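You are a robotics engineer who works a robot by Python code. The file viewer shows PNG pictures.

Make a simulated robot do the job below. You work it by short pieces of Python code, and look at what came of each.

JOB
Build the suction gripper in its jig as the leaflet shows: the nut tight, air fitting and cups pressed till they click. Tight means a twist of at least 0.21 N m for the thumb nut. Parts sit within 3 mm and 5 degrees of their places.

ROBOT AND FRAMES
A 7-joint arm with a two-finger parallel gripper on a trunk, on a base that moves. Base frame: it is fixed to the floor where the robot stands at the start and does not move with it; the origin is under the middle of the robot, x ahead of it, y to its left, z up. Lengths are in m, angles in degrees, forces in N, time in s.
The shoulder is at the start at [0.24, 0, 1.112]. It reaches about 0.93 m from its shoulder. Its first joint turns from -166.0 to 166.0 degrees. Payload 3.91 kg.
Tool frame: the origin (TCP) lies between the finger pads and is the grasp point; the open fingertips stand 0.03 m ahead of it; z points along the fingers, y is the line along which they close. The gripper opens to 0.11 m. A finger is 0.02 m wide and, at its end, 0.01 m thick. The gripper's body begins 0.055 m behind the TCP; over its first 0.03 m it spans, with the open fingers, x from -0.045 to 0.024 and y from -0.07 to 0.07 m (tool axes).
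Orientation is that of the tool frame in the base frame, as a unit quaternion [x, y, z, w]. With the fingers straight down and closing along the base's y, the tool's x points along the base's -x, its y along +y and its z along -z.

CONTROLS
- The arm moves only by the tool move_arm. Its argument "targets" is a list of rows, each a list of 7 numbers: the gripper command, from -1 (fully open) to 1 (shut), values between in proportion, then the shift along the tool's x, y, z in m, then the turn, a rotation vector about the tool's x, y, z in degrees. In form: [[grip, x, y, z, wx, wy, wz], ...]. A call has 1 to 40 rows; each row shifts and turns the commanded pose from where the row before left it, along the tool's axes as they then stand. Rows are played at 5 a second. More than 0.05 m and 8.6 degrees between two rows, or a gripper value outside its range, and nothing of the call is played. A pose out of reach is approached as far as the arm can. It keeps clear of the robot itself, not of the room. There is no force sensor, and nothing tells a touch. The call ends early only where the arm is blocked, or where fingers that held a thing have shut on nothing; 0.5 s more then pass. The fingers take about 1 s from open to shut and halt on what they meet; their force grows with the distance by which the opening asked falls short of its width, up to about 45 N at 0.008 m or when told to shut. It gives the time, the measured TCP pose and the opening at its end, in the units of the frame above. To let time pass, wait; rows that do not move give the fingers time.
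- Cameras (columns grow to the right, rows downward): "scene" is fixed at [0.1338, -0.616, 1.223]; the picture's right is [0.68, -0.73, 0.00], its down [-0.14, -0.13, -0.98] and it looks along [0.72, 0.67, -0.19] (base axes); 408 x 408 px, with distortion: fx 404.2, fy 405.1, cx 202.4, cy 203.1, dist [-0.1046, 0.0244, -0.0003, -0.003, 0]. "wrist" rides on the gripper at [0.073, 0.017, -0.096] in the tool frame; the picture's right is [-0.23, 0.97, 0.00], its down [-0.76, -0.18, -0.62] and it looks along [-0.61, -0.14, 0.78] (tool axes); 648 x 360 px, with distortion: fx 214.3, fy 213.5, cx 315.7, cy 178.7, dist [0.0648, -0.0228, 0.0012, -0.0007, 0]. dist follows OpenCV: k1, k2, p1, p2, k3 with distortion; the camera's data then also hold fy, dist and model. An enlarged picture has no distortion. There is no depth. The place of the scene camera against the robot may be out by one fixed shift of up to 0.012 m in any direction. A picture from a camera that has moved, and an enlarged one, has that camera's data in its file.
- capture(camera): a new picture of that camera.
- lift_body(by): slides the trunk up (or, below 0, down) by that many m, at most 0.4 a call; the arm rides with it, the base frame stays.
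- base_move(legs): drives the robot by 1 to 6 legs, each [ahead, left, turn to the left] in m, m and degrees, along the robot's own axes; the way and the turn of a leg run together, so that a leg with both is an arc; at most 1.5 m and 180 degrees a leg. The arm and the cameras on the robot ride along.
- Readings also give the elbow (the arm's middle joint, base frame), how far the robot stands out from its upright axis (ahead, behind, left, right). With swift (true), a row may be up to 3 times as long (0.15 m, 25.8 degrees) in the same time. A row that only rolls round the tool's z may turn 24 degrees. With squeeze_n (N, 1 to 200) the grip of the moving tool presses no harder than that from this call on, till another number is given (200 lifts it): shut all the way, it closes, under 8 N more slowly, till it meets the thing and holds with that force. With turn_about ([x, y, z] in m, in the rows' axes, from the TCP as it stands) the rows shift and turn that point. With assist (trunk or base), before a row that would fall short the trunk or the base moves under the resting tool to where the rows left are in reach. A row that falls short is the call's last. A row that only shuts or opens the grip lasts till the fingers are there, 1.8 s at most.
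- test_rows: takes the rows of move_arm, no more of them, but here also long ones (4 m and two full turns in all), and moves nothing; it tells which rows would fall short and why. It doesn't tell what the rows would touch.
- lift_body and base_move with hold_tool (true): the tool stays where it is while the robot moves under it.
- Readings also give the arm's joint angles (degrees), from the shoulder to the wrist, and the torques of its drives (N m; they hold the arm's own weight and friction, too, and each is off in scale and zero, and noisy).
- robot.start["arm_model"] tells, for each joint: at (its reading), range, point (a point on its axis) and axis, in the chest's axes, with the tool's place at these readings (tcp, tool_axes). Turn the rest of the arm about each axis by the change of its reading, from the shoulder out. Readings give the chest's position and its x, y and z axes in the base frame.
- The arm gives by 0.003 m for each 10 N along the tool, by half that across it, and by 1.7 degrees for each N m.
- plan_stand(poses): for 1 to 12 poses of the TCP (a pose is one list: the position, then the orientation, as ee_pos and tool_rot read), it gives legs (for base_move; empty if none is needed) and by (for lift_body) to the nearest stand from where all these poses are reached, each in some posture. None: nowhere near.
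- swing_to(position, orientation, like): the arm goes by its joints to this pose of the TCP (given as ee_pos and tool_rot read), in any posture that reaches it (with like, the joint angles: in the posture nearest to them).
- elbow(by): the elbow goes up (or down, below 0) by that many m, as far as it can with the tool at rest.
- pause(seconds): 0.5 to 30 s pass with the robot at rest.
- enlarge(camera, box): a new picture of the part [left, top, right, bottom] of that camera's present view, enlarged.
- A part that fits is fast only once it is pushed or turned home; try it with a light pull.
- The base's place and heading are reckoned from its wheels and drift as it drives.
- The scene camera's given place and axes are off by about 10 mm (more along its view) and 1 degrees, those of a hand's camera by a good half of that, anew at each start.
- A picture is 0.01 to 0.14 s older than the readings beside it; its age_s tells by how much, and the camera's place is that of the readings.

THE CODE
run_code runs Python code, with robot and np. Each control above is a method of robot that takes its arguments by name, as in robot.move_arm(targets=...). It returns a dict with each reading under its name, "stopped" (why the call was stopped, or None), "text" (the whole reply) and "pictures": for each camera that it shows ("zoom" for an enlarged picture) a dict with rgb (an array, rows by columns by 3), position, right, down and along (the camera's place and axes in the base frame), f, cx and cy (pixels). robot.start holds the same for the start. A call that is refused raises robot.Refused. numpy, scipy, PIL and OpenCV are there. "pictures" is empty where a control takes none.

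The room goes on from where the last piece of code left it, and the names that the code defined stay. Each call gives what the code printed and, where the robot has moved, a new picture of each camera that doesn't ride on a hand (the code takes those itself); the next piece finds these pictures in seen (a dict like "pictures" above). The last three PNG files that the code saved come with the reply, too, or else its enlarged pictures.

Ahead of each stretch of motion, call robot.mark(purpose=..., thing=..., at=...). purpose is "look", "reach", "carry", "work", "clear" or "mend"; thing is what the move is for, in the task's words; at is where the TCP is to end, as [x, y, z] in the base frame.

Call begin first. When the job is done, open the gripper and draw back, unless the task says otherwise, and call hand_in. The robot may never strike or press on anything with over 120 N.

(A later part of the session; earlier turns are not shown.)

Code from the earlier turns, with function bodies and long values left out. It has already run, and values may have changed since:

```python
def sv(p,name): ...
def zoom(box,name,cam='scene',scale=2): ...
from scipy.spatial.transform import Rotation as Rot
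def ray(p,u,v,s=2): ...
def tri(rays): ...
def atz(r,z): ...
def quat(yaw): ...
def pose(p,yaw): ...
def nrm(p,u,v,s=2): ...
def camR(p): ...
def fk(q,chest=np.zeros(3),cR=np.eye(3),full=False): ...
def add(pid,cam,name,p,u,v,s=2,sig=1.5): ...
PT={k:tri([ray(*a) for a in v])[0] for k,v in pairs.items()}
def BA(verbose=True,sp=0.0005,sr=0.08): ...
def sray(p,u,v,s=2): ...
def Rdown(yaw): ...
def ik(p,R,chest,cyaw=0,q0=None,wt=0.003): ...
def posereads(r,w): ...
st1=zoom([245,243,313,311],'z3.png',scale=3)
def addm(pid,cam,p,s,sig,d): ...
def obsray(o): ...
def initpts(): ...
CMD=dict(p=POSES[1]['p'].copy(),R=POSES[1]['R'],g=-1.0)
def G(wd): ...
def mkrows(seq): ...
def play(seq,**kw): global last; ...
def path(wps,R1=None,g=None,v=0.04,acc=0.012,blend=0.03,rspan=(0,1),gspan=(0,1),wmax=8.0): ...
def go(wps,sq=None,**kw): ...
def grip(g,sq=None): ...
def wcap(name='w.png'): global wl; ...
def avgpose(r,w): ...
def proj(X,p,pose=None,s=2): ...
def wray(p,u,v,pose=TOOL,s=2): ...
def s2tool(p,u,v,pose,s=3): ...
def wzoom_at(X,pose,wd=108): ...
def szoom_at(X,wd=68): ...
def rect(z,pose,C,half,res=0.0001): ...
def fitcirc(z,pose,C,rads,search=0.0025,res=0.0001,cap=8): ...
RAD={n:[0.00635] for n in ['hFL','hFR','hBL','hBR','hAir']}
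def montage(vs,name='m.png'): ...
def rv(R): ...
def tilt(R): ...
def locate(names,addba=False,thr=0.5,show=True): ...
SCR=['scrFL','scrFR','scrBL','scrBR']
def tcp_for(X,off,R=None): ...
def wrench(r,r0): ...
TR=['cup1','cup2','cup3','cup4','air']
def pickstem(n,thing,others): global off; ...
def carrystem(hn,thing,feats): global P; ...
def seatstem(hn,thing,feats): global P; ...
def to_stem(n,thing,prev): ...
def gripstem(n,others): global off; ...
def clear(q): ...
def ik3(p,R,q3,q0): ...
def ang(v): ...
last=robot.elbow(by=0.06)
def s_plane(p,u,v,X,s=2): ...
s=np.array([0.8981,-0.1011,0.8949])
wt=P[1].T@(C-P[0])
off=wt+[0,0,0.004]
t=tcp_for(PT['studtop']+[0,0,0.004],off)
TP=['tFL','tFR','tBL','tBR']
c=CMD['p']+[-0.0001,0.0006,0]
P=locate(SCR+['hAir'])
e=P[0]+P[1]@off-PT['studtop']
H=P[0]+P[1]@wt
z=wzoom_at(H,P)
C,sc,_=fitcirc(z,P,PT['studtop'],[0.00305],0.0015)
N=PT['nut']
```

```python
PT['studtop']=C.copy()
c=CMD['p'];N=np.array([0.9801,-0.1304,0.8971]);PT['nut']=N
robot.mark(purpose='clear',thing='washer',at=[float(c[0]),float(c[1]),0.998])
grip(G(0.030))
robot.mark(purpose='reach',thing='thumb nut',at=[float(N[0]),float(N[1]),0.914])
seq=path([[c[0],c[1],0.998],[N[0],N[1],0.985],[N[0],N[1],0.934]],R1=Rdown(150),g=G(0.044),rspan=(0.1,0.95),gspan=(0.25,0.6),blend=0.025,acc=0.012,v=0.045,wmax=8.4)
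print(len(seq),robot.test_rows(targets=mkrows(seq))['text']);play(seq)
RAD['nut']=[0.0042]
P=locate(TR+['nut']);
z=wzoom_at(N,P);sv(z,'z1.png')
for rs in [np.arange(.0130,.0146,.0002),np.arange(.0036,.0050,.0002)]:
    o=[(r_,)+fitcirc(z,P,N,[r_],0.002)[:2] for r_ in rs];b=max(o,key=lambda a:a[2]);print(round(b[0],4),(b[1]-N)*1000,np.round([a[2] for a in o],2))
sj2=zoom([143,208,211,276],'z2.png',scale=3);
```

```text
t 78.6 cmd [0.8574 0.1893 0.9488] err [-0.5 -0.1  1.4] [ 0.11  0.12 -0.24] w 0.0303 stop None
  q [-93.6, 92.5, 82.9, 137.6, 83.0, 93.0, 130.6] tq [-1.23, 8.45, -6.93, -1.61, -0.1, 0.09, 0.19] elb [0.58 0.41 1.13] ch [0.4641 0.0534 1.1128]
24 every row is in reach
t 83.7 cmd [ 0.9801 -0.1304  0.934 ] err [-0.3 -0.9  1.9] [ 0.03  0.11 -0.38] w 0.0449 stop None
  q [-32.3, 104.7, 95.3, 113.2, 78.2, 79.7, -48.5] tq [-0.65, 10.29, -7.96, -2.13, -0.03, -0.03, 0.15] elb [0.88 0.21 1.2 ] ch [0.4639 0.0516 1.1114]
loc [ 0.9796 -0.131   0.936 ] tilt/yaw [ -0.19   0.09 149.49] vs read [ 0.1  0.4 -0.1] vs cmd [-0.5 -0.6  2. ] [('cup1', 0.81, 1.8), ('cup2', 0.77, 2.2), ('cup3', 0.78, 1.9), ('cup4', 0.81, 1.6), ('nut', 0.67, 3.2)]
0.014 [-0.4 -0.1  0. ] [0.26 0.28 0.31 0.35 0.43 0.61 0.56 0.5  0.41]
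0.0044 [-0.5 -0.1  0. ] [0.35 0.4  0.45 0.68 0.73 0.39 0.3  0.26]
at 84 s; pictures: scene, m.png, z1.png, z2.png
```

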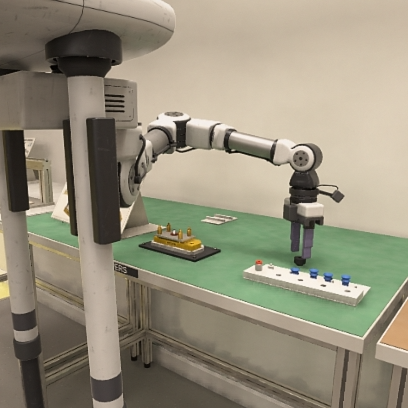

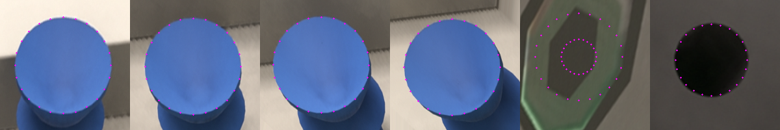

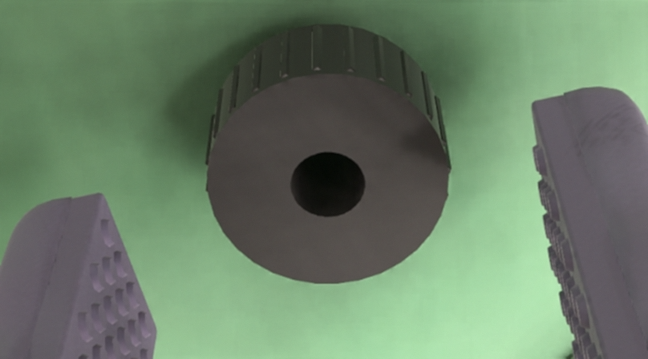

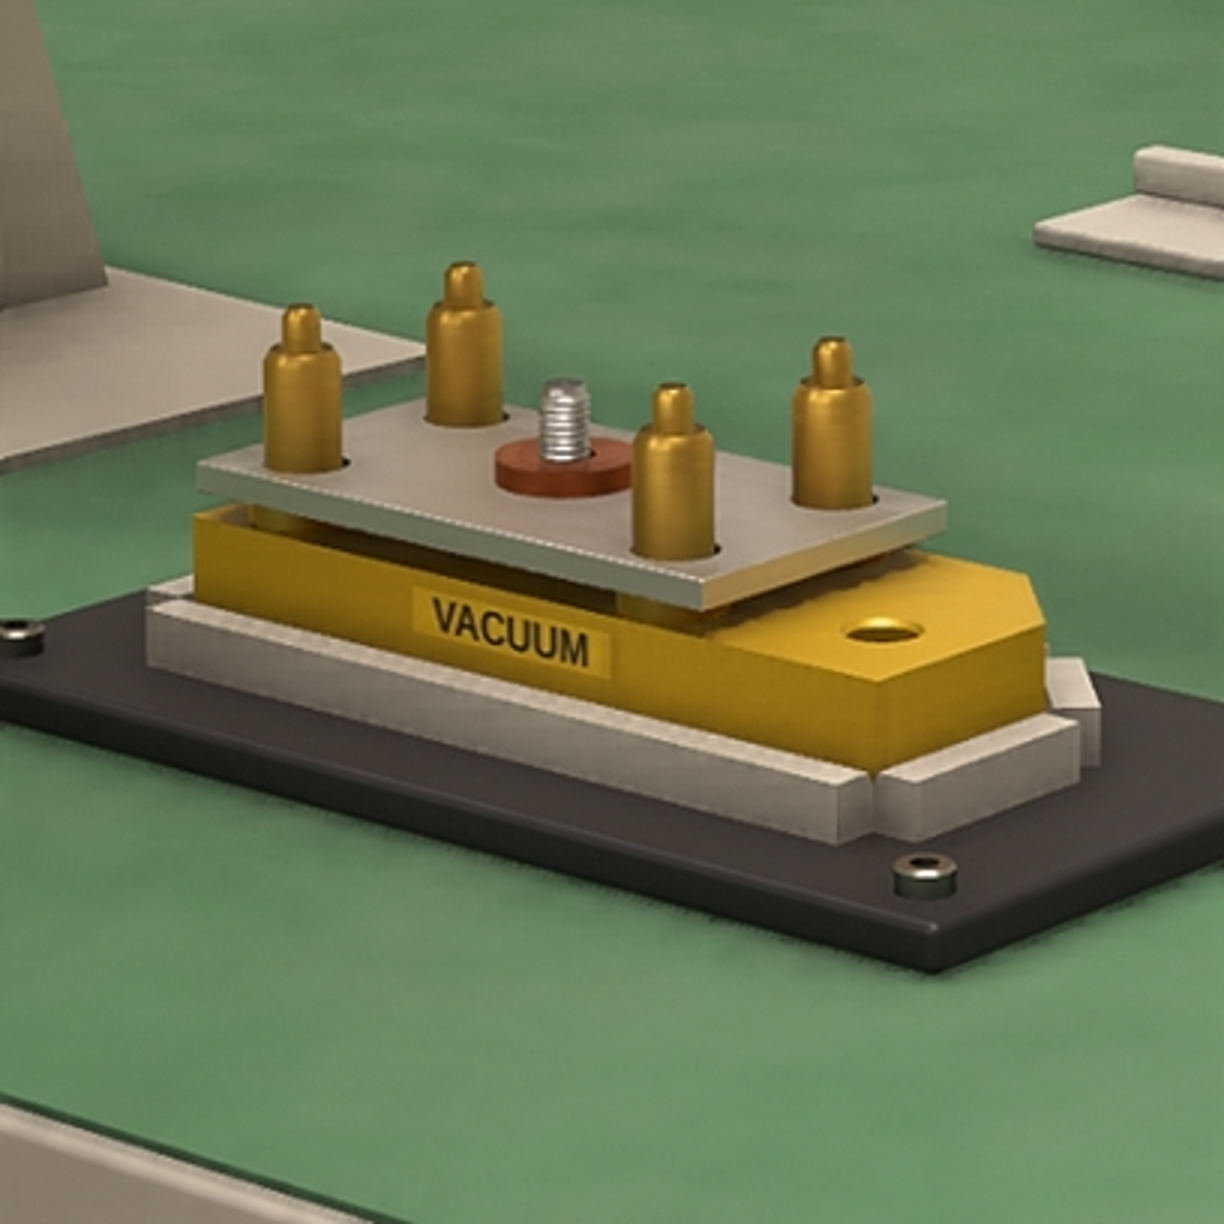

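```python
N=np.array([0.9796,-0.1305,0.8971]);PT['nut']=N;RAD['nut']=[0.0043,0.014]
go([CMD['p']+[0.0,0.0005,-0.0218]],acc=0.006)
grip(1,sq=25)
P=locate(TR[:4]);assert 0.025<last['gripper_width']<0.030
z=wzoom_at(N,P);C,sc,vis=fitcirc(z,P,N,RAD['nut']);nt=P[1].T@(C-P[0]);print('nut top in tool',nt,sc)
off=nt+[0,0,0.018]
R300=Rdown(298)
t=tcp_for(PT['studtop']+[0,0,0.004],off,R300);c=CMD['p']
robot.mark(purpose='carry',thing='thumb nut',at=[float(t[0]),float(t[1]),0.966])
seq=path([[c[0],c[1],0.995],[t[0],t[1],1.008],t],R1=R300,rspan=(0.04,0.92),v=0.045,acc=0.012,blend=0.022,wmax=8.4)
print(len(seq),robot.test_rows(targets=mkrows(seq))['text']);play(seq)
P=locate(SCR+['hAir']+TP);print('bottom-stud',(P[0]+P[1]@off-PT['studtop'])*1000)
H=P[0]+P[1]@nt;z=wzoom_at(H,P);print((fitcirc(z,P,H,RAD['nut'])[0]-H)*1000)
wcap();zoom([140,195,208,263],'z2.png',scale=2);
```

```text
t 85.0 cmd [ 0.9801 -0.1299  0.9122] err [-1.3  0.2  0.6] [ 0.03  0.11 -0.38] w 0.0449 stop None
  q [-31.8, 103.1, 97.8, 113.3, 80.7, 77.9, -49.1] tq [-1.11, 10.55, -8.05, -1.65, 0.0, -0.06, 0.2] elb [0.88 0.21 1.18] ch [0.4639 0.0516 1.1114]
t 86.5 cmd [ 0.9801 -0.1299  0.9122] err [-1.3  0.2  0.6] [ 0.03  0.11 -0.38] w 0.0267 stop None
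  q [-31.8, 103.1, 97.8, 113.3, 80.7, 77.9, -49.1] tq [-1.34, 10.89, -8.47, -1.78, -0.1, 0.03, 0.22] elb [0.88 0.21 1.18] ch [0.4639 0.0516 1.1114]
loc [ 0.9789 -0.1312  0.9125] tilt/yaw [ -0.17   0.09 149.64] vs read [-0.6 -0.3 -0.1] vs cmd [-1.2 -1.3  0.3] [('cup1', 0.77, 0.2), ('cup2', 0.77, 1.7), ('cup3', 0.77, 1.2)]
nut top in tool [-0.0001  0.      0.0154] 0.6398076424915193
24 every row is in reach
t 91.6 cmd [0.8568 0.1893 0.9705] err [1.3 0.1 0.5] [-0.26  0.02 -0.01] w 0.0267 stop None
  q [-95.5, 107.5, 84.7, 136.8, 73.9, 80.8, -158.6] tq [-1.85, 7.82, -7.35, -2.45, 0.01, 0.05, 0.25] elb [0.57 0.4  1.22] ch [0.4645 0.0531 1.1126]
loc [0.858  0.1892 0.9697] tilt/yaw [ -0.05  -0.25 -62.05] vs read [-0.3 -0.4 -0.7] vs cmd [ 1.2 -0.2 -0.8] [('scrBL', 0.74, 2.2), ('scrBR', 0.71, 1.9), ('tFL', 0.8, 0.3), ('tBL', 0.63, 1.2), ('tBR', 0.79, 1.2)]
bottom-stud [ 1.1499 -0.31    3.1774]
[0. 0. 0.]
at 92 s; pictures: scene, m.png, w.png, z2.png
```

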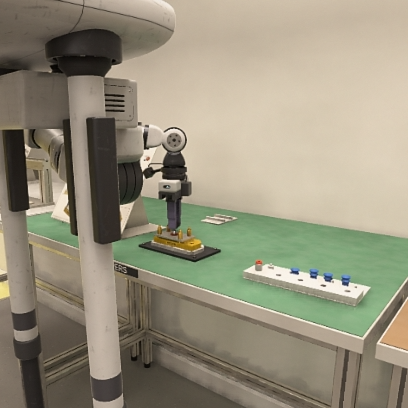

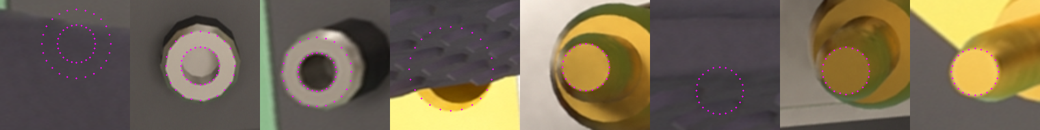

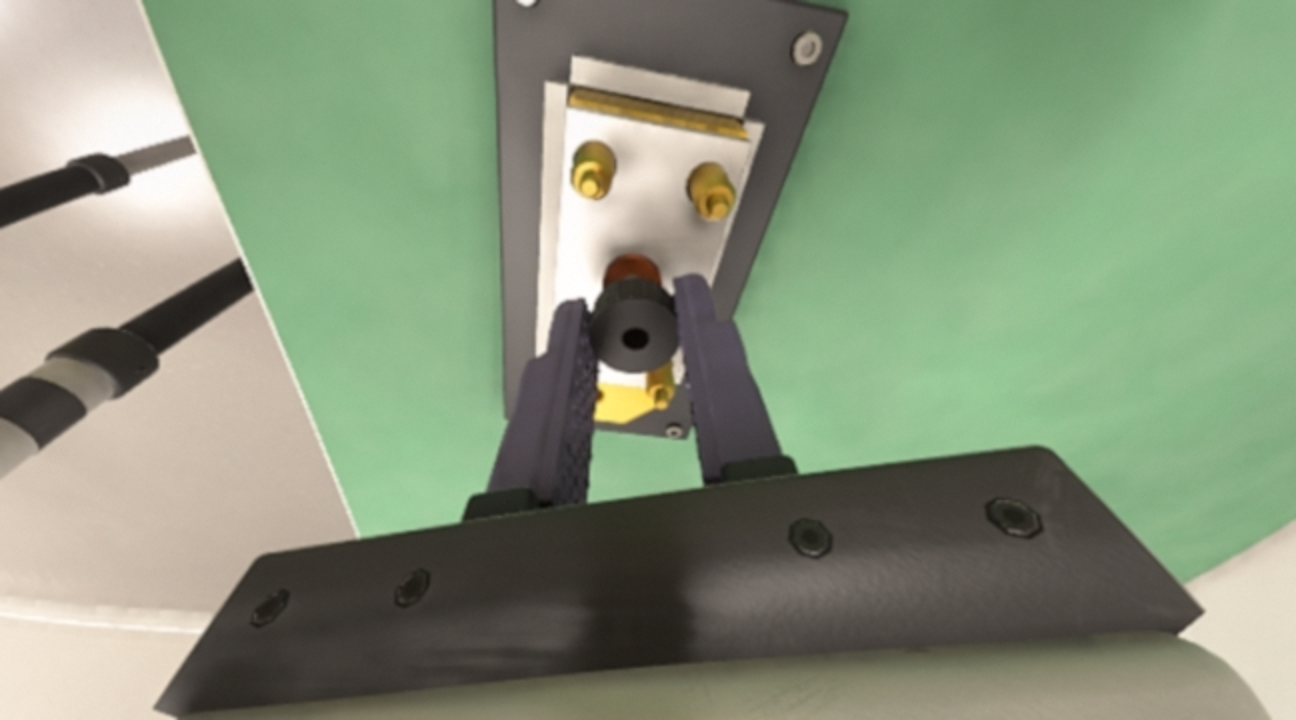

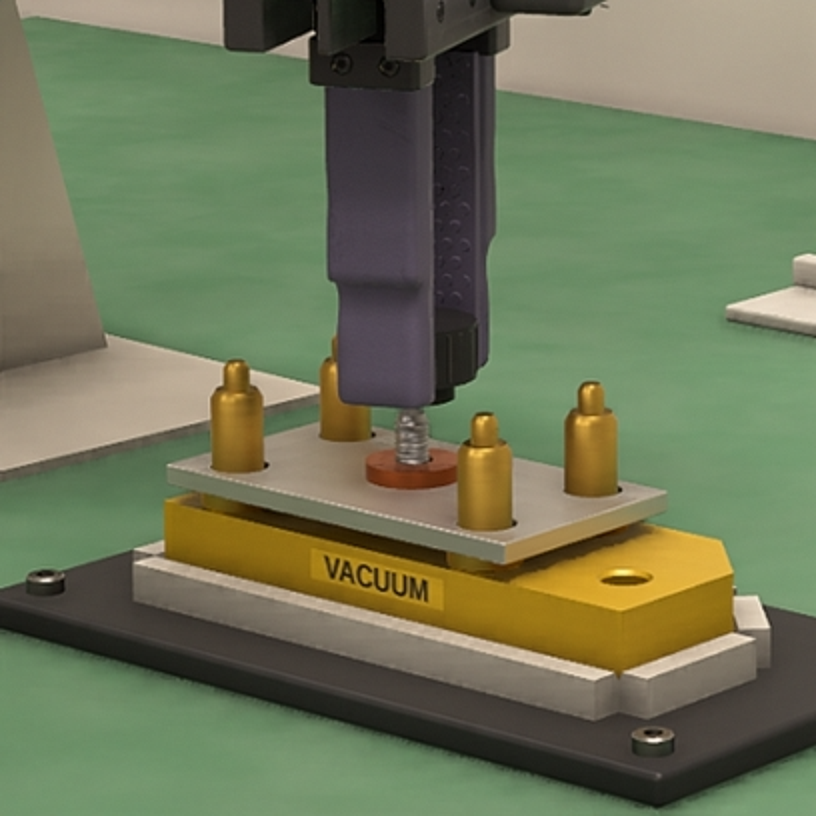

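```python
c=CMD['p']+[-0.0013,0.0005,0]
play([(c-[0,0,d],CMD['R'],1) for d in (0.001,0.0025,0.004,0.0055,0.007)])
def nutstate(ims=True):
    global P
    P=locate(SCR+['hAir']+TP);e=P[0]+P[1]@off-PT['studtop'];print('bottom-stud',e*1000)
    H=P[0]+P[1]@nt;z=wzoom_at(H,P);C,sc,_=fitcirc(z,P,H,RAD['nut']);print('nut shift in tool',P[1].T@(C-H)*1000,round(sc,2))
    if ims: sv(z,'z1.png');zoom([140,195,208,263],'z2.png',scale=2)
    return e
e=nutstate()
```

```text
t 92.9 cmd [0.8555 0.1898 0.9635] err [ 0.8  0.7 -0. ] [-0.2   0.12 -0.16] w 0.0267 stop None
  q [-95.6, 107.1, 85.7, 137.2, 74.9, 80.2, -158.7] tq [-0.93, 8.42, -6.52, -2.45, -0.18, 0.3, 0.2] elb [0.57 0.4  1.22] ch [0.4644 0.0532 1.1126]
loc [0.8566 0.1899 0.963 ] tilt/yaw [ -0.02  -0.28 -62.12] vs read [-0.   0.2 -0.2] vs cmd [ 1.   0.1 -0.5] [('scrBL', 0.73, 1.9), ('scrBR', 0.7, 1.7), ('tFL', 0.78, 0.4), ('tBL', 0.65, 1.6), ('tBR', 0.77, 1.7)]
bottom-stud [-0.2658  0.4403 -3.5237]
nut shift in tool [0. 0. 0.] 0.65
at 93 s; pictures: scene, m.png, z1.png, z2.png
```

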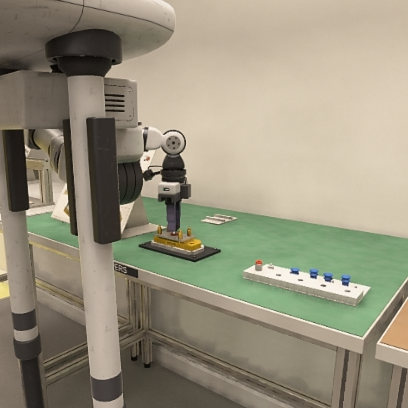

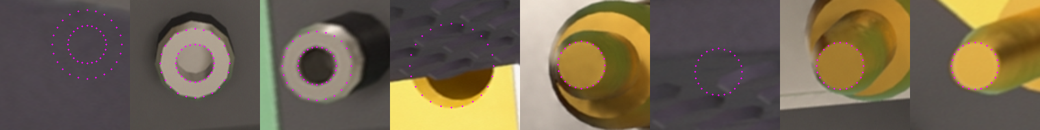

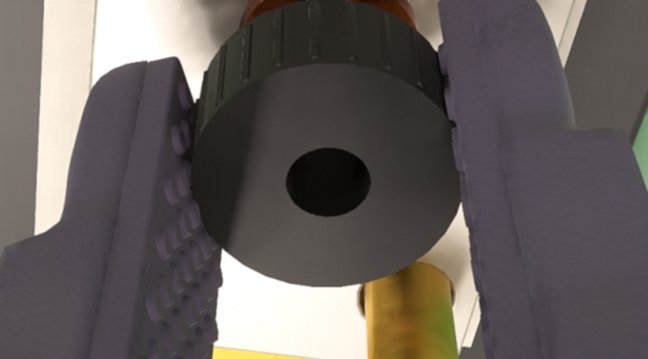

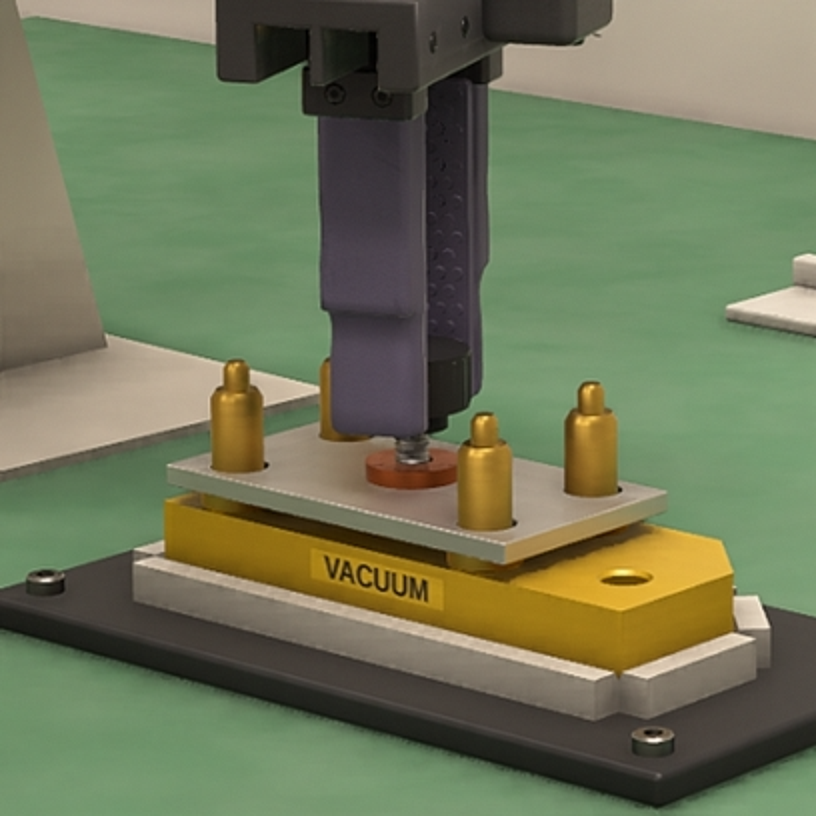

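```python
robot.mark(purpose='work',thing='thumb nut',at=[0.8569,0.1893,0.9555])
c=CMD['p']+[0.0002,-0.0002,0]
play([(c-[0,0,d],CMD['R'],1) for d in (0.0012,0.0024)])
e=nutstate(False)
```

```text
t 93.6 cmd [0.8557 0.1896 0.9611] err [0.4 1.3 0.2] [-0.2   0.12 -0.16] w 0.0267 stop None
  q [-95.5, 107.0, 86.2, 137.4, 75.4, 80.0, -158.9] tq [-1.59, 8.24, -7.84, -2.91, 0.0, -0.24, 0.22] elb [0.57 0.4  1.22] ch [0.4644 0.0532 1.1126]
loc [0.8569 0.1898 0.9602] tilt/yaw [ -0.2   -0.25 -62.11] vs read [ 0.7 -0.3 -0.6] vs cmd [ 1.1  0.1 -0.9] [('scrBL', 0.73, 1.6), ('scrBR', 0.71, 2.6), ('tFL', 0.75, 0.8), ('tBL', 0.62, 1.2), ('tBR', 0.78, 1.6)]
bottom-stud [-0.0657  0.2828 -6.3228]
nut shift in tool [-0.1352  0.0416  0.0001] 0.68
at 94 s; pictures: scene, m.png
```

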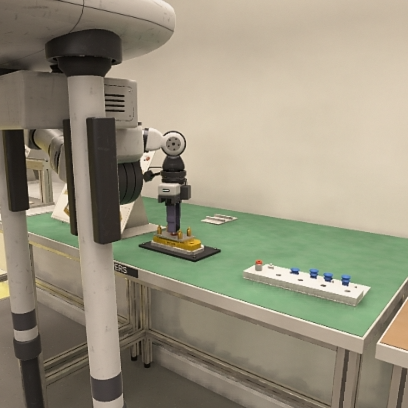

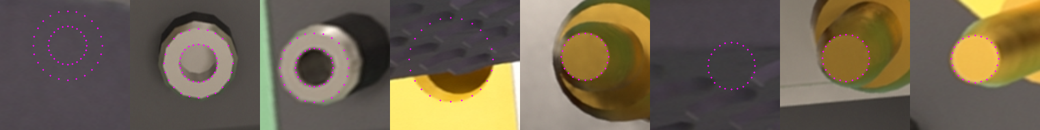

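```python
c=CMD['p']
play([(c-[0,0,d],CMD['R'],1) for d in (0.0014,0.0028)])
e=nutstate(True)
```

```text
t 94.0 cmd [0.8557 0.1896 0.9583] err [0.1 1.2 2.8] [-0.22 -0.14 -0.26] w 0.0266 stop None
  q [-95.6, 107.0, 86.2, 137.5, 75.6, 79.9, -159.0] tq [-0.85, 7.05, -5.35, -2.29, 0.02, -0.08, 0.23] elb [0.57 0.4  1.22] ch [0.4641 0.0531 1.1127]
loc [0.8568 0.1897 0.9601] tilt/yaw [ -0.03  -0.18 -62.11] vs read [ 0.8 -0.7 -0.5] vs cmd [1.1 0.1 1.8] [('scrBL', 0.75, 2.5), ('scrBR', 0.71, 3.0), ('tFL', 0.76, 0.6), ('tBL', 0.64, 1.3), ('tBR', 0.78, 1.8)]
bottom-stud [-0.0454  0.2703 -6.427 ]
nut shift in tool [-0.0884 -0.0468  0.0003] 0.67
at 94 s; pictures: scene, m.png, z1.png, z2.png
```

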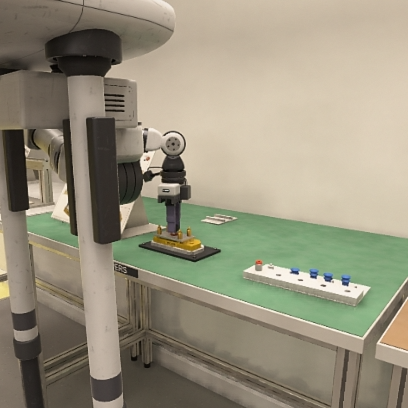

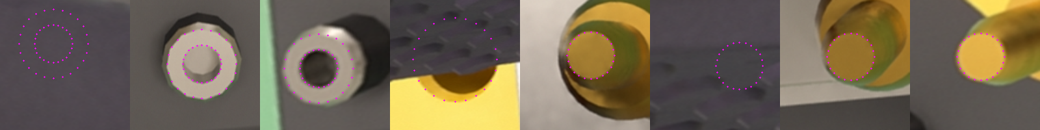

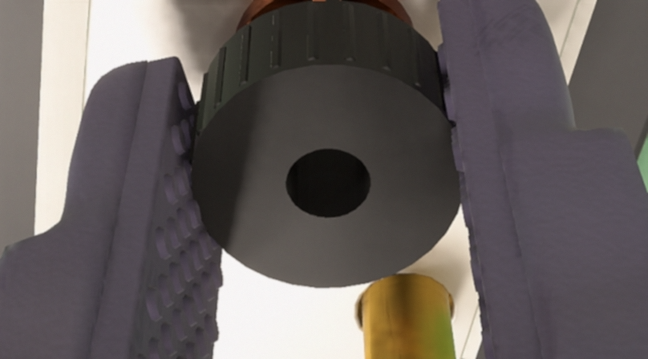

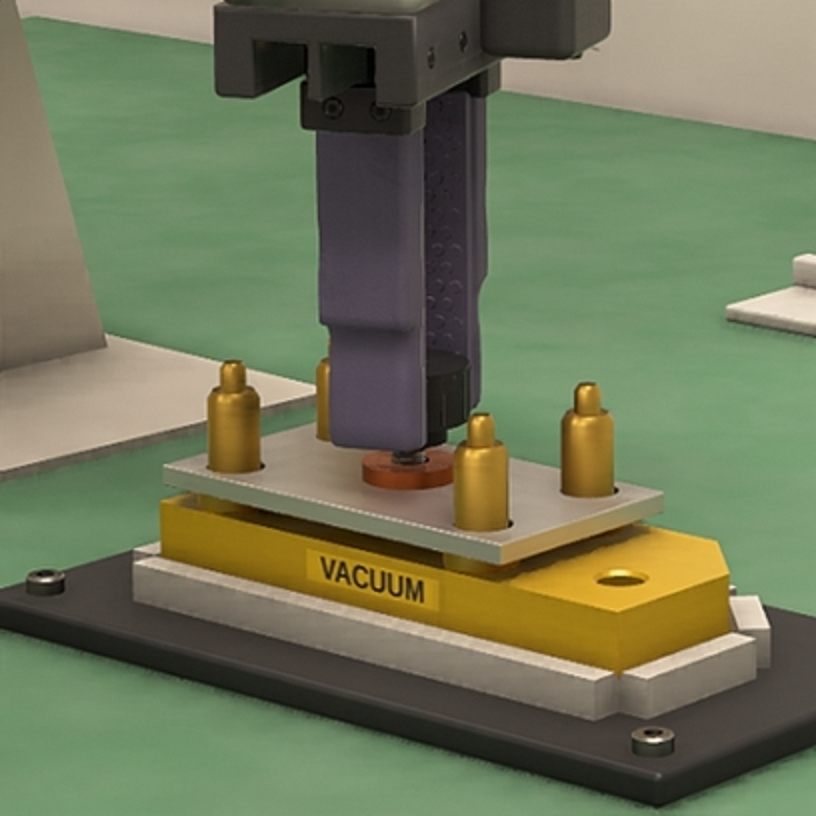

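```python
_mk=mkrows
def mkrows(seq): return [[0.0 if abs(v)<1e-9 else v for v in r] for r in _mk(seq)]
def spin(deg,dz=0,g=None,step=20,dxy=(0,0)):
    n=int(np.ceil(abs(deg)/step));g=CMD['g'] if g is None else g
    return [(CMD['p']+np.array([dxy[0],dxy[1],dz])*(i+1)/n,Rot.from_euler('z',-deg*(i+1)/n,degrees=True)*CMD['R'],g) for i in range(n)]
play(spin(160,-0.0004))
e=nutstate(True)
```

```text
t 96.1 cmd [0.8557 0.1896 0.9579] err [ 1.1 -0.9  2.6] [-0.23 -0.28 -0.45] w 0.0266 stop None
  q [-94.2, 93.9, 81.4, 137.6, 81.0, 92.7, -1.5] tq [-1.36, 7.88, -5.81, -1.89, -0.12, 0.23, 0.26] elb [0.57 0.41 1.14] ch [0.4642 0.053  1.1123]
loc [0.8567 0.1899 0.9597] tilt/yaw [  0.14  -0.31 137.69] vs read [ 0.6  0.2 -0. ] vs cmd [1.  0.2 1.8] [('scrFR', 0.82, 1.5), ('scrBL', 0.82, 3.2), ('hAir', 0.84, 4.0), ('tFL', 0.61, 1.3), ('tFR', 0.77, 0.5), ('tBR', 0.86, 0.6)]
bottom-stud [-0.2056  0.5013 -6.7785]
nut shift in tool [-0.0673 -0.0739 -0.0005] 0.63
at 96 s; pictures: scene, m.png, z1.png, z2.png
```

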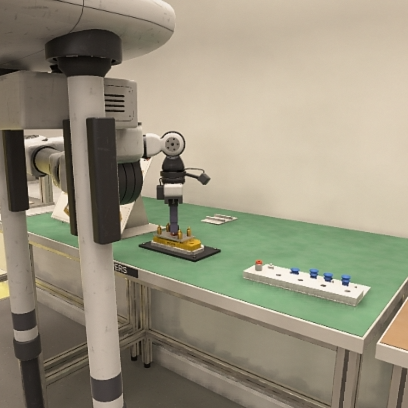

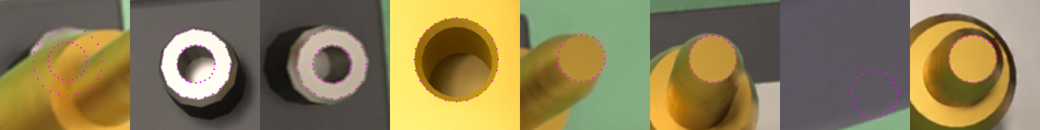

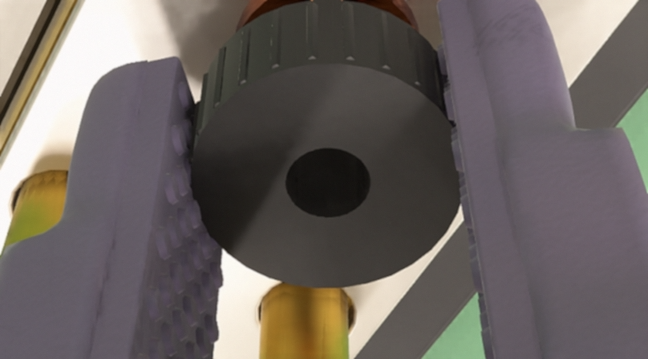

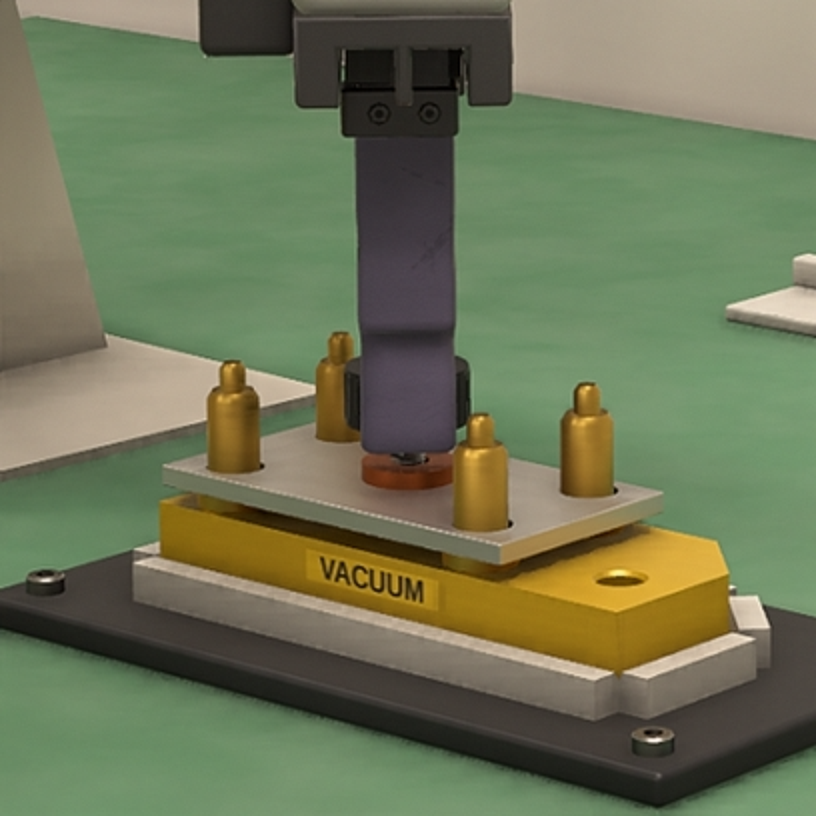

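```python
play(spin(164,-0.0003,step=21))
e=nutstate(True)
def bodyshift(names=TP+['hAir']):
    P=locate(SCR);out={}
    for n in names:
        z=wzoom_at(PT[n],P);C,sc,_=fitcirc(z,P,PT[n],RAD[n],0.002);out[n]=(C,sc);print('  ',n,np.round((C-PT[n])*1000,1),round(sc,2))
    return P,out
P,o=bodyshift()
```

```text
t 98.0 cmd [0.8557 0.1896 0.9576] err [-0.3  0.5  2. ] [-0.17  0.27 -0.24] w 0.0266 stop None
  q [-93.0, 88.0, 79.1, 137.3, 82.9, 98.9, 161.8] tq [-1.69, 7.96, -6.19, -1.06, -0.09, 0.09, 0.25] elb [0.58 0.42 1.1 ] ch [0.4654 0.0525 1.1103]
loc [0.857  0.1898 0.959 ] tilt/yaw [ -0.41  -0.22 -26.27] vs read [1.3 0.1 0.2] vs cmd [1.3 0.2 1.4] [('scrFR', 0.81, 4.2), ('scrBL', 0.72, 4.1), ('hAir', 0.65, 1.2), ('tFL', 0.71, 1.1), ('tFR', 0.8, 1.6), ('tBL', 0.72, 1.1)]
bottom-stud [ 0.0114  0.4158 -7.4892]
nut shift in tool [-0.0443 -0.0897  0.0004] 0.59
loc [0.8563 0.19   0.9586] tilt/yaw [ -0.28  -0.22 -26.29] vs read [ 0.6  0.3 -0.2] vs cmd [0.6 0.4 1. ] [('scrFR', 0.82, 0.4), ('scrBL', 0.73, 0.1)]
   tFL [-0.9  0.3  0. ] 0.69
   tFR [-1.2  0.8  0. ] 0.8
   tBL [-1.   0.1  0. ] 0.72
   tBR [-1.1  0.7  0. ] 0.39
   hAir [-1.   0.4  0. ] 0.64
at 98 s; pictures: scene, z1.png, z2.png, m.png
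```

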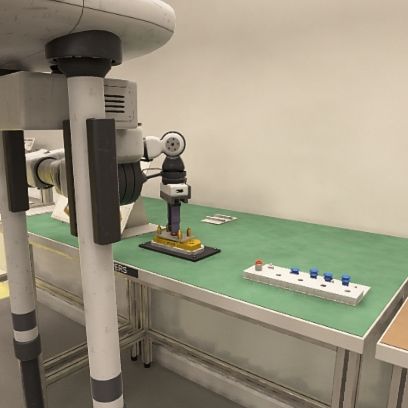

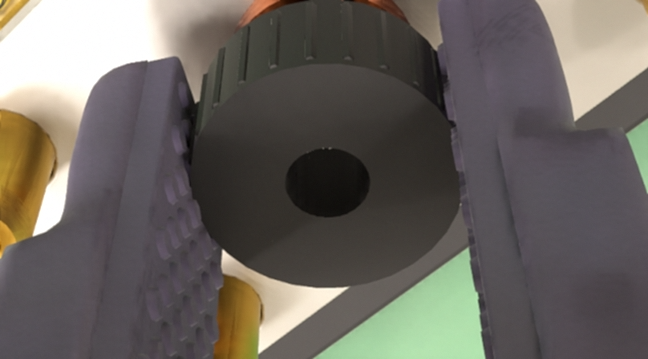

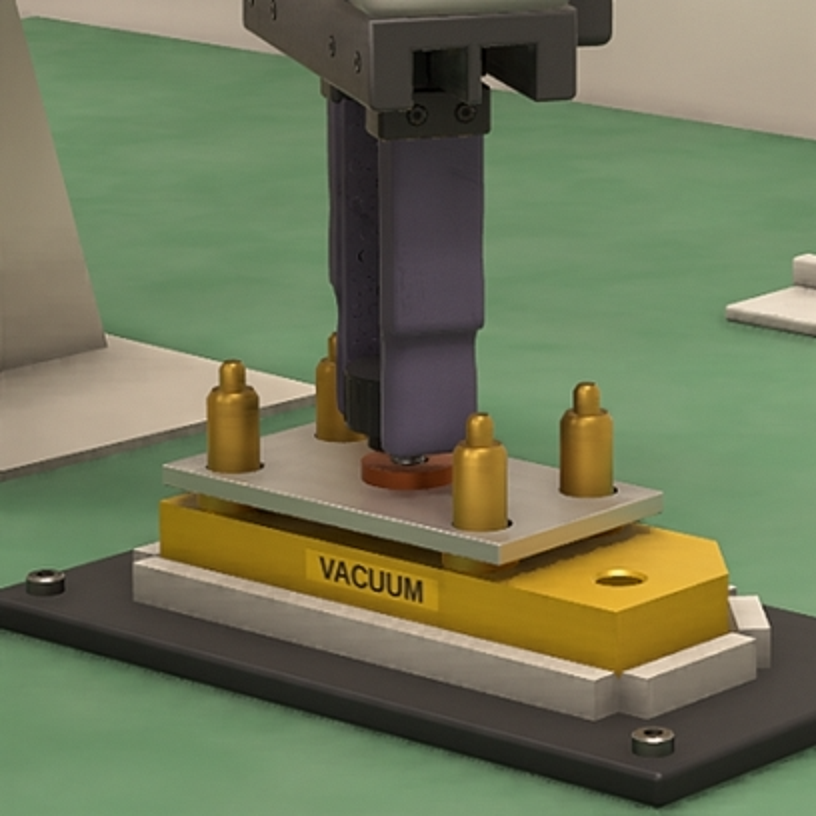

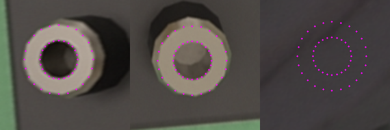

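```python
for n in TP+['hAir']: PT[n]=o[n][0]
PT['studtop']=PT['studtop']+[-0.001,0.0004,0]
def rewind(deg,dz=0):
    play([(CMD['p']+[0,0,dz],CMD['R'],G(0.037))]*1+([(CMD['p']+[0,0,dz],CMD['R'],G(0.037))]*2 if dz else []))
    if last['gripper_width']<0.034: grip(G(0.037))
    assert last['gripper_width']>0.034
    play(spin(-deg,step=23.5))
rewind(324,0.0012)
P=locate(SCR+['hAir']+TP);e=P[0]+P[1]@off-PT['studtop'];print(e*1000)
zoom([140,195,208,263],'z2.png',scale=2);sv(wzoom_at(P[0]+P[1]@nt,P),'z1.png')
```

```text
t 98.9 cmd [0.8557 0.1896 0.9588] err [-0.3  0.5  0.8] [-0.17  0.27 -0.24] w 0.0366 stop None
  q [-93.0, 88.0, 79.0, 137.3, 82.9, 98.9, 161.8] tq [-1.43, 8.08, -6.92, -1.42, -0.11, 0.09, 0.15] elb [0.58 0.42 1.1 ] ch [0.4656 0.0526 1.1102]
t 102.2 cmd [0.8557 0.1896 0.9588] err [0.1 0.1 1.4] [-0.08  0.31 -0.1 ] w 0.0366 stop None
  q [-95.7, 111.1, 87.8, 137.5, 73.7, 76.1, -157.9] tq [-1.29, 7.91, -6.63, -3.27, 0.02, 0.13, 0.26] elb [0.56 0.39 1.24] ch [0.4651 0.0527 1.1111]
loc [0.8555 0.189  0.9595] tilt/yaw [ -0.14  -0.01 -62.17] vs read [-0.6 -0.4  0.3] vs cmd [-0.3 -0.6  0.7] [('scrBL', 0.73, 3.0), ('scrBR', 0.69, 1.6), ('hAir', 0.71, 0.3), ('tFL', 0.79, 1.2), ('tBL', 0.65, 0.7), ('tBR', 0.75, 0.7)]
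[-0.4319 -0.7254 -7.0042]
at 102 s; pictures: scene, m.png, z2.png, z1.png
```

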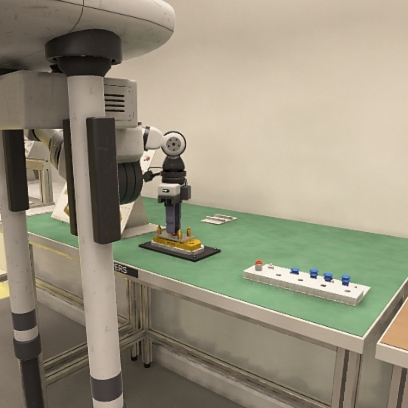

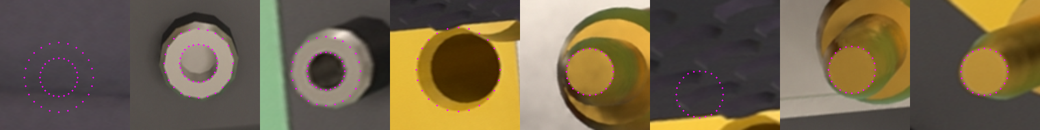

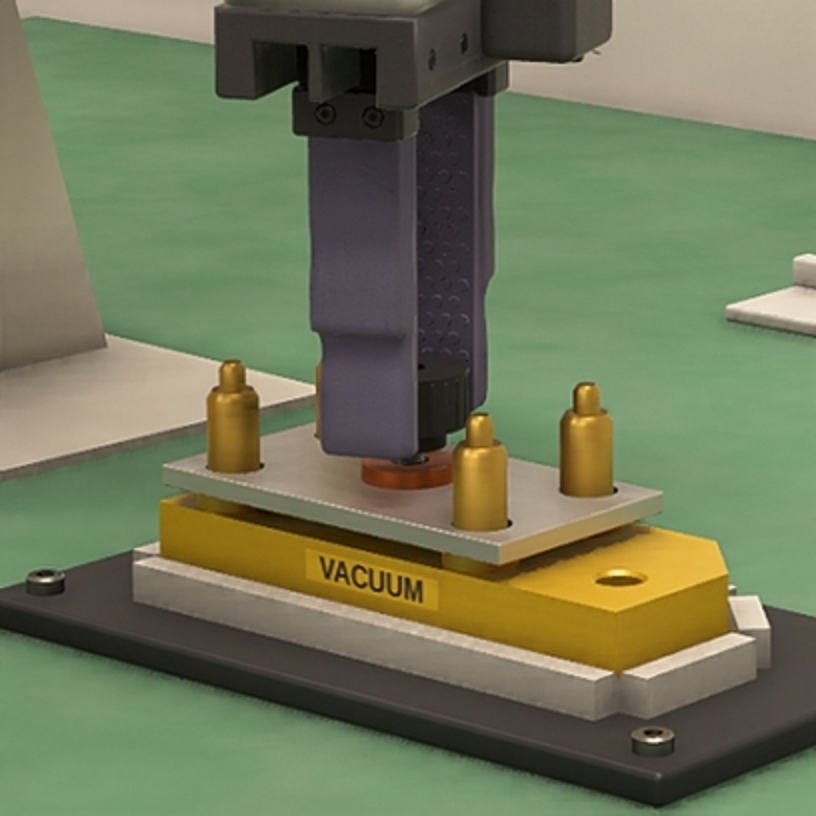

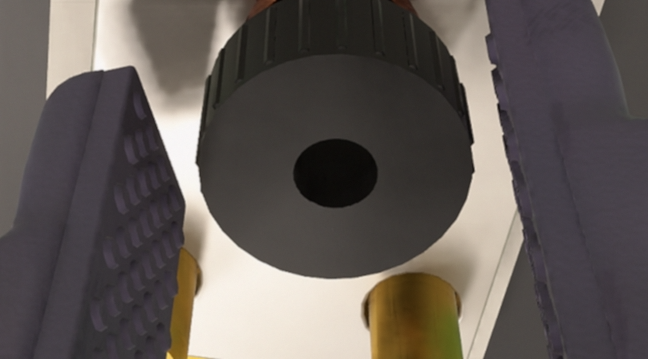

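```python
play([(CMD['p']+[0.0004,0.0005,0],CMD['R'],G(0.033)),(CMD['p']+[0.0004,0.0005,0],CMD['R'],1)],squeeze_n=20)
play(spin(324,-0.0014,step=22))
e=nutstate(True)
```

```text
t 103.4 cmd [0.8561 0.1901 0.9588] err [ 0.4 -0.3  1.5] [-0.04  0.16 -0.1 ] w 0.0265 stop None
  q [-95.6, 111.1, 87.9, 137.4, 73.7, 76.1, -157.9] tq [-1.29, 7.76, -6.53, -3.08, -0.06, 0.08, 0.24] elb [0.56 0.39 1.24] ch [0.4651 0.0525 1.1111]
t 106.8 cmd [0.8561 0.1901 0.9574] err [0.1 0.1 2.2] [-0.11  0.03 -0.35] w 0.0265 stop None
  q [-93.3, 89.1, 79.5, 137.5, 82.8, 97.6, 161.9] tq [-1.43, 8.33, -6.86, -1.14, 0.05, 0.0, 0.18] elb [0.58 0.42 1.11] ch [0.4649 0.0525 1.111 ]
loc [0.8564 0.1898 0.9582] tilt/yaw [  0.08  -0.08 -26.34] vs read [-0.2  0.  -0.7] vs cmd [ 0.3 -0.3  0.8] [('scrFR', 0.82, 0.8), ('scrBL', 0.7, 0.6), ('hAir', 0.64, 0.8), ('tFL', 0.7, 0.4), ('tFR', 0.8, 0.6), ('tBL', 0.7, 0.5)]
bottom-stud [ 0.6825  0.0945 -8.2779]
nut shift in tool [ 0.7152  0.0923 -0.0014] 0.58
at 107 s; pictures: scene, m.png, z1.png, z2.png
```

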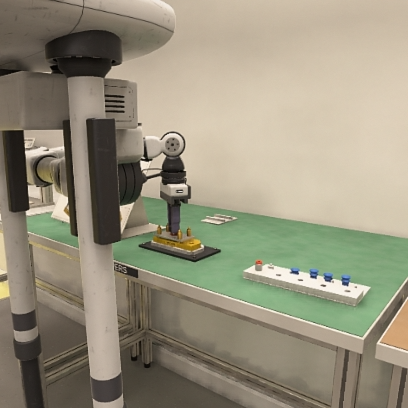

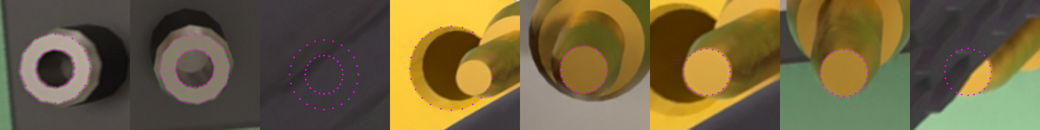

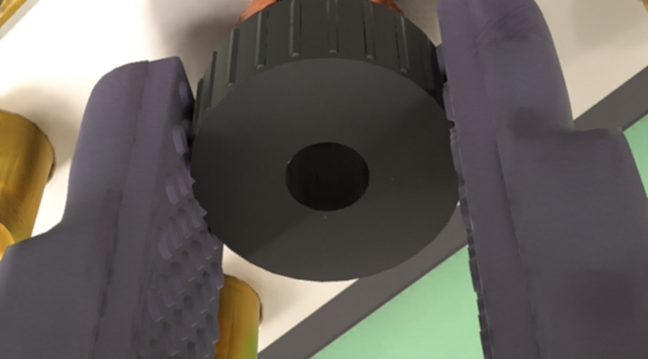

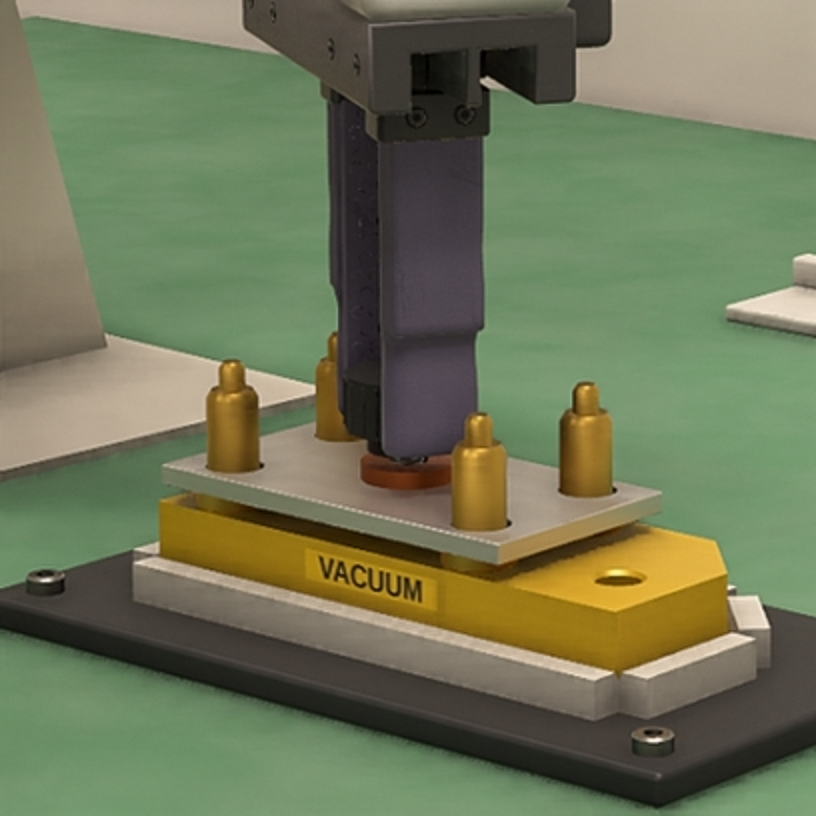

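```python
rewind(324)
zn=zoom([163,218,187,242],'z3.png',scale=2)
grip(1,sq=20)
play(spin(324,-0.0012,step=22))
e=nutstate(True)
```

```text
t 107.8 cmd [0.8561 0.1901 0.9574] err [0.1 0.1 2.2] [-0.11  0.03 -0.35] w 0.0363 stop None
  q [-93.3, 89.2, 79.6, 137.5, 82.8, 97.6, 161.9] tq [-1.18, 8.51, -6.84, -1.3, -0.07, 0.11, 0.2] elb [0.58 0.42 1.11] ch [0.4649 0.0525 1.111 ]
t 111.1 cmd [0.8561 0.1901 0.9574] err [-0.5 -0.8  1.2] [-0.16 -0.04 -0.1 ] w 0.0363 stop None
  q [-95.7, 109.9, 87.8, 137.5, 74.6, 76.7, -158.1] tq [-1.55, 8.03, -6.79, -2.56, -0.16, 0.08, 0.22] elb [0.56 0.39 1.24] ch [0.4643 0.053  1.1126]
t 112.3 cmd [0.8561 0.1901 0.9574] err [0.5 0.2 2.4] [-0.26  0.02 -0.42] w 0.0263 stop None
  q [-95.8, 109.9, 87.7, 137.4, 74.4, 76.8, -157.6] tq [-1.38, 7.8, -6.77, -2.5, -0.01, 0.03, 0.22] elb [0.56 0.39 1.24] ch [0.4643 0.053  1.1126]
t 115.7 cmd [0.8561 0.1901 0.9562] err [-0.7 -0.1  2.5] [-0.    0.   -0.35] w 0.0263 stop None
  q [-93.4, 89.7, 79.7, 137.4, 82.6, 97.2, 162.0] tq [-1.34, 7.75, -6.29, -1.18, 0.04, 0.05, 0.25] elb [0.58 0.42 1.11] ch [0.464  0.0536 1.1095]
loc [0.8561 0.1898 0.957 ] tilt/yaw [  0.12   0.09 -26.18] vs read [ 0.1 -0.4 -1.1] vs cmd [-0.  -0.3  0.7] [('scrFR', 0.81, 2.3), ('scrBL', 0.71, 2.5), ('hAir', 0.62, 0.6), ('tFL', 0.68, 0.5), ('tFR', 0.78, 0.2), ('tBL', 0.71, 2.2)]
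bottom-stud [ 0.3899  0.1804 -9.566 ]
nut shift in tool [ 0.3575  0.0471 -0.0003] 0.59
at 116 s; pictures: scene, m.png, z1.png, z2.png
```

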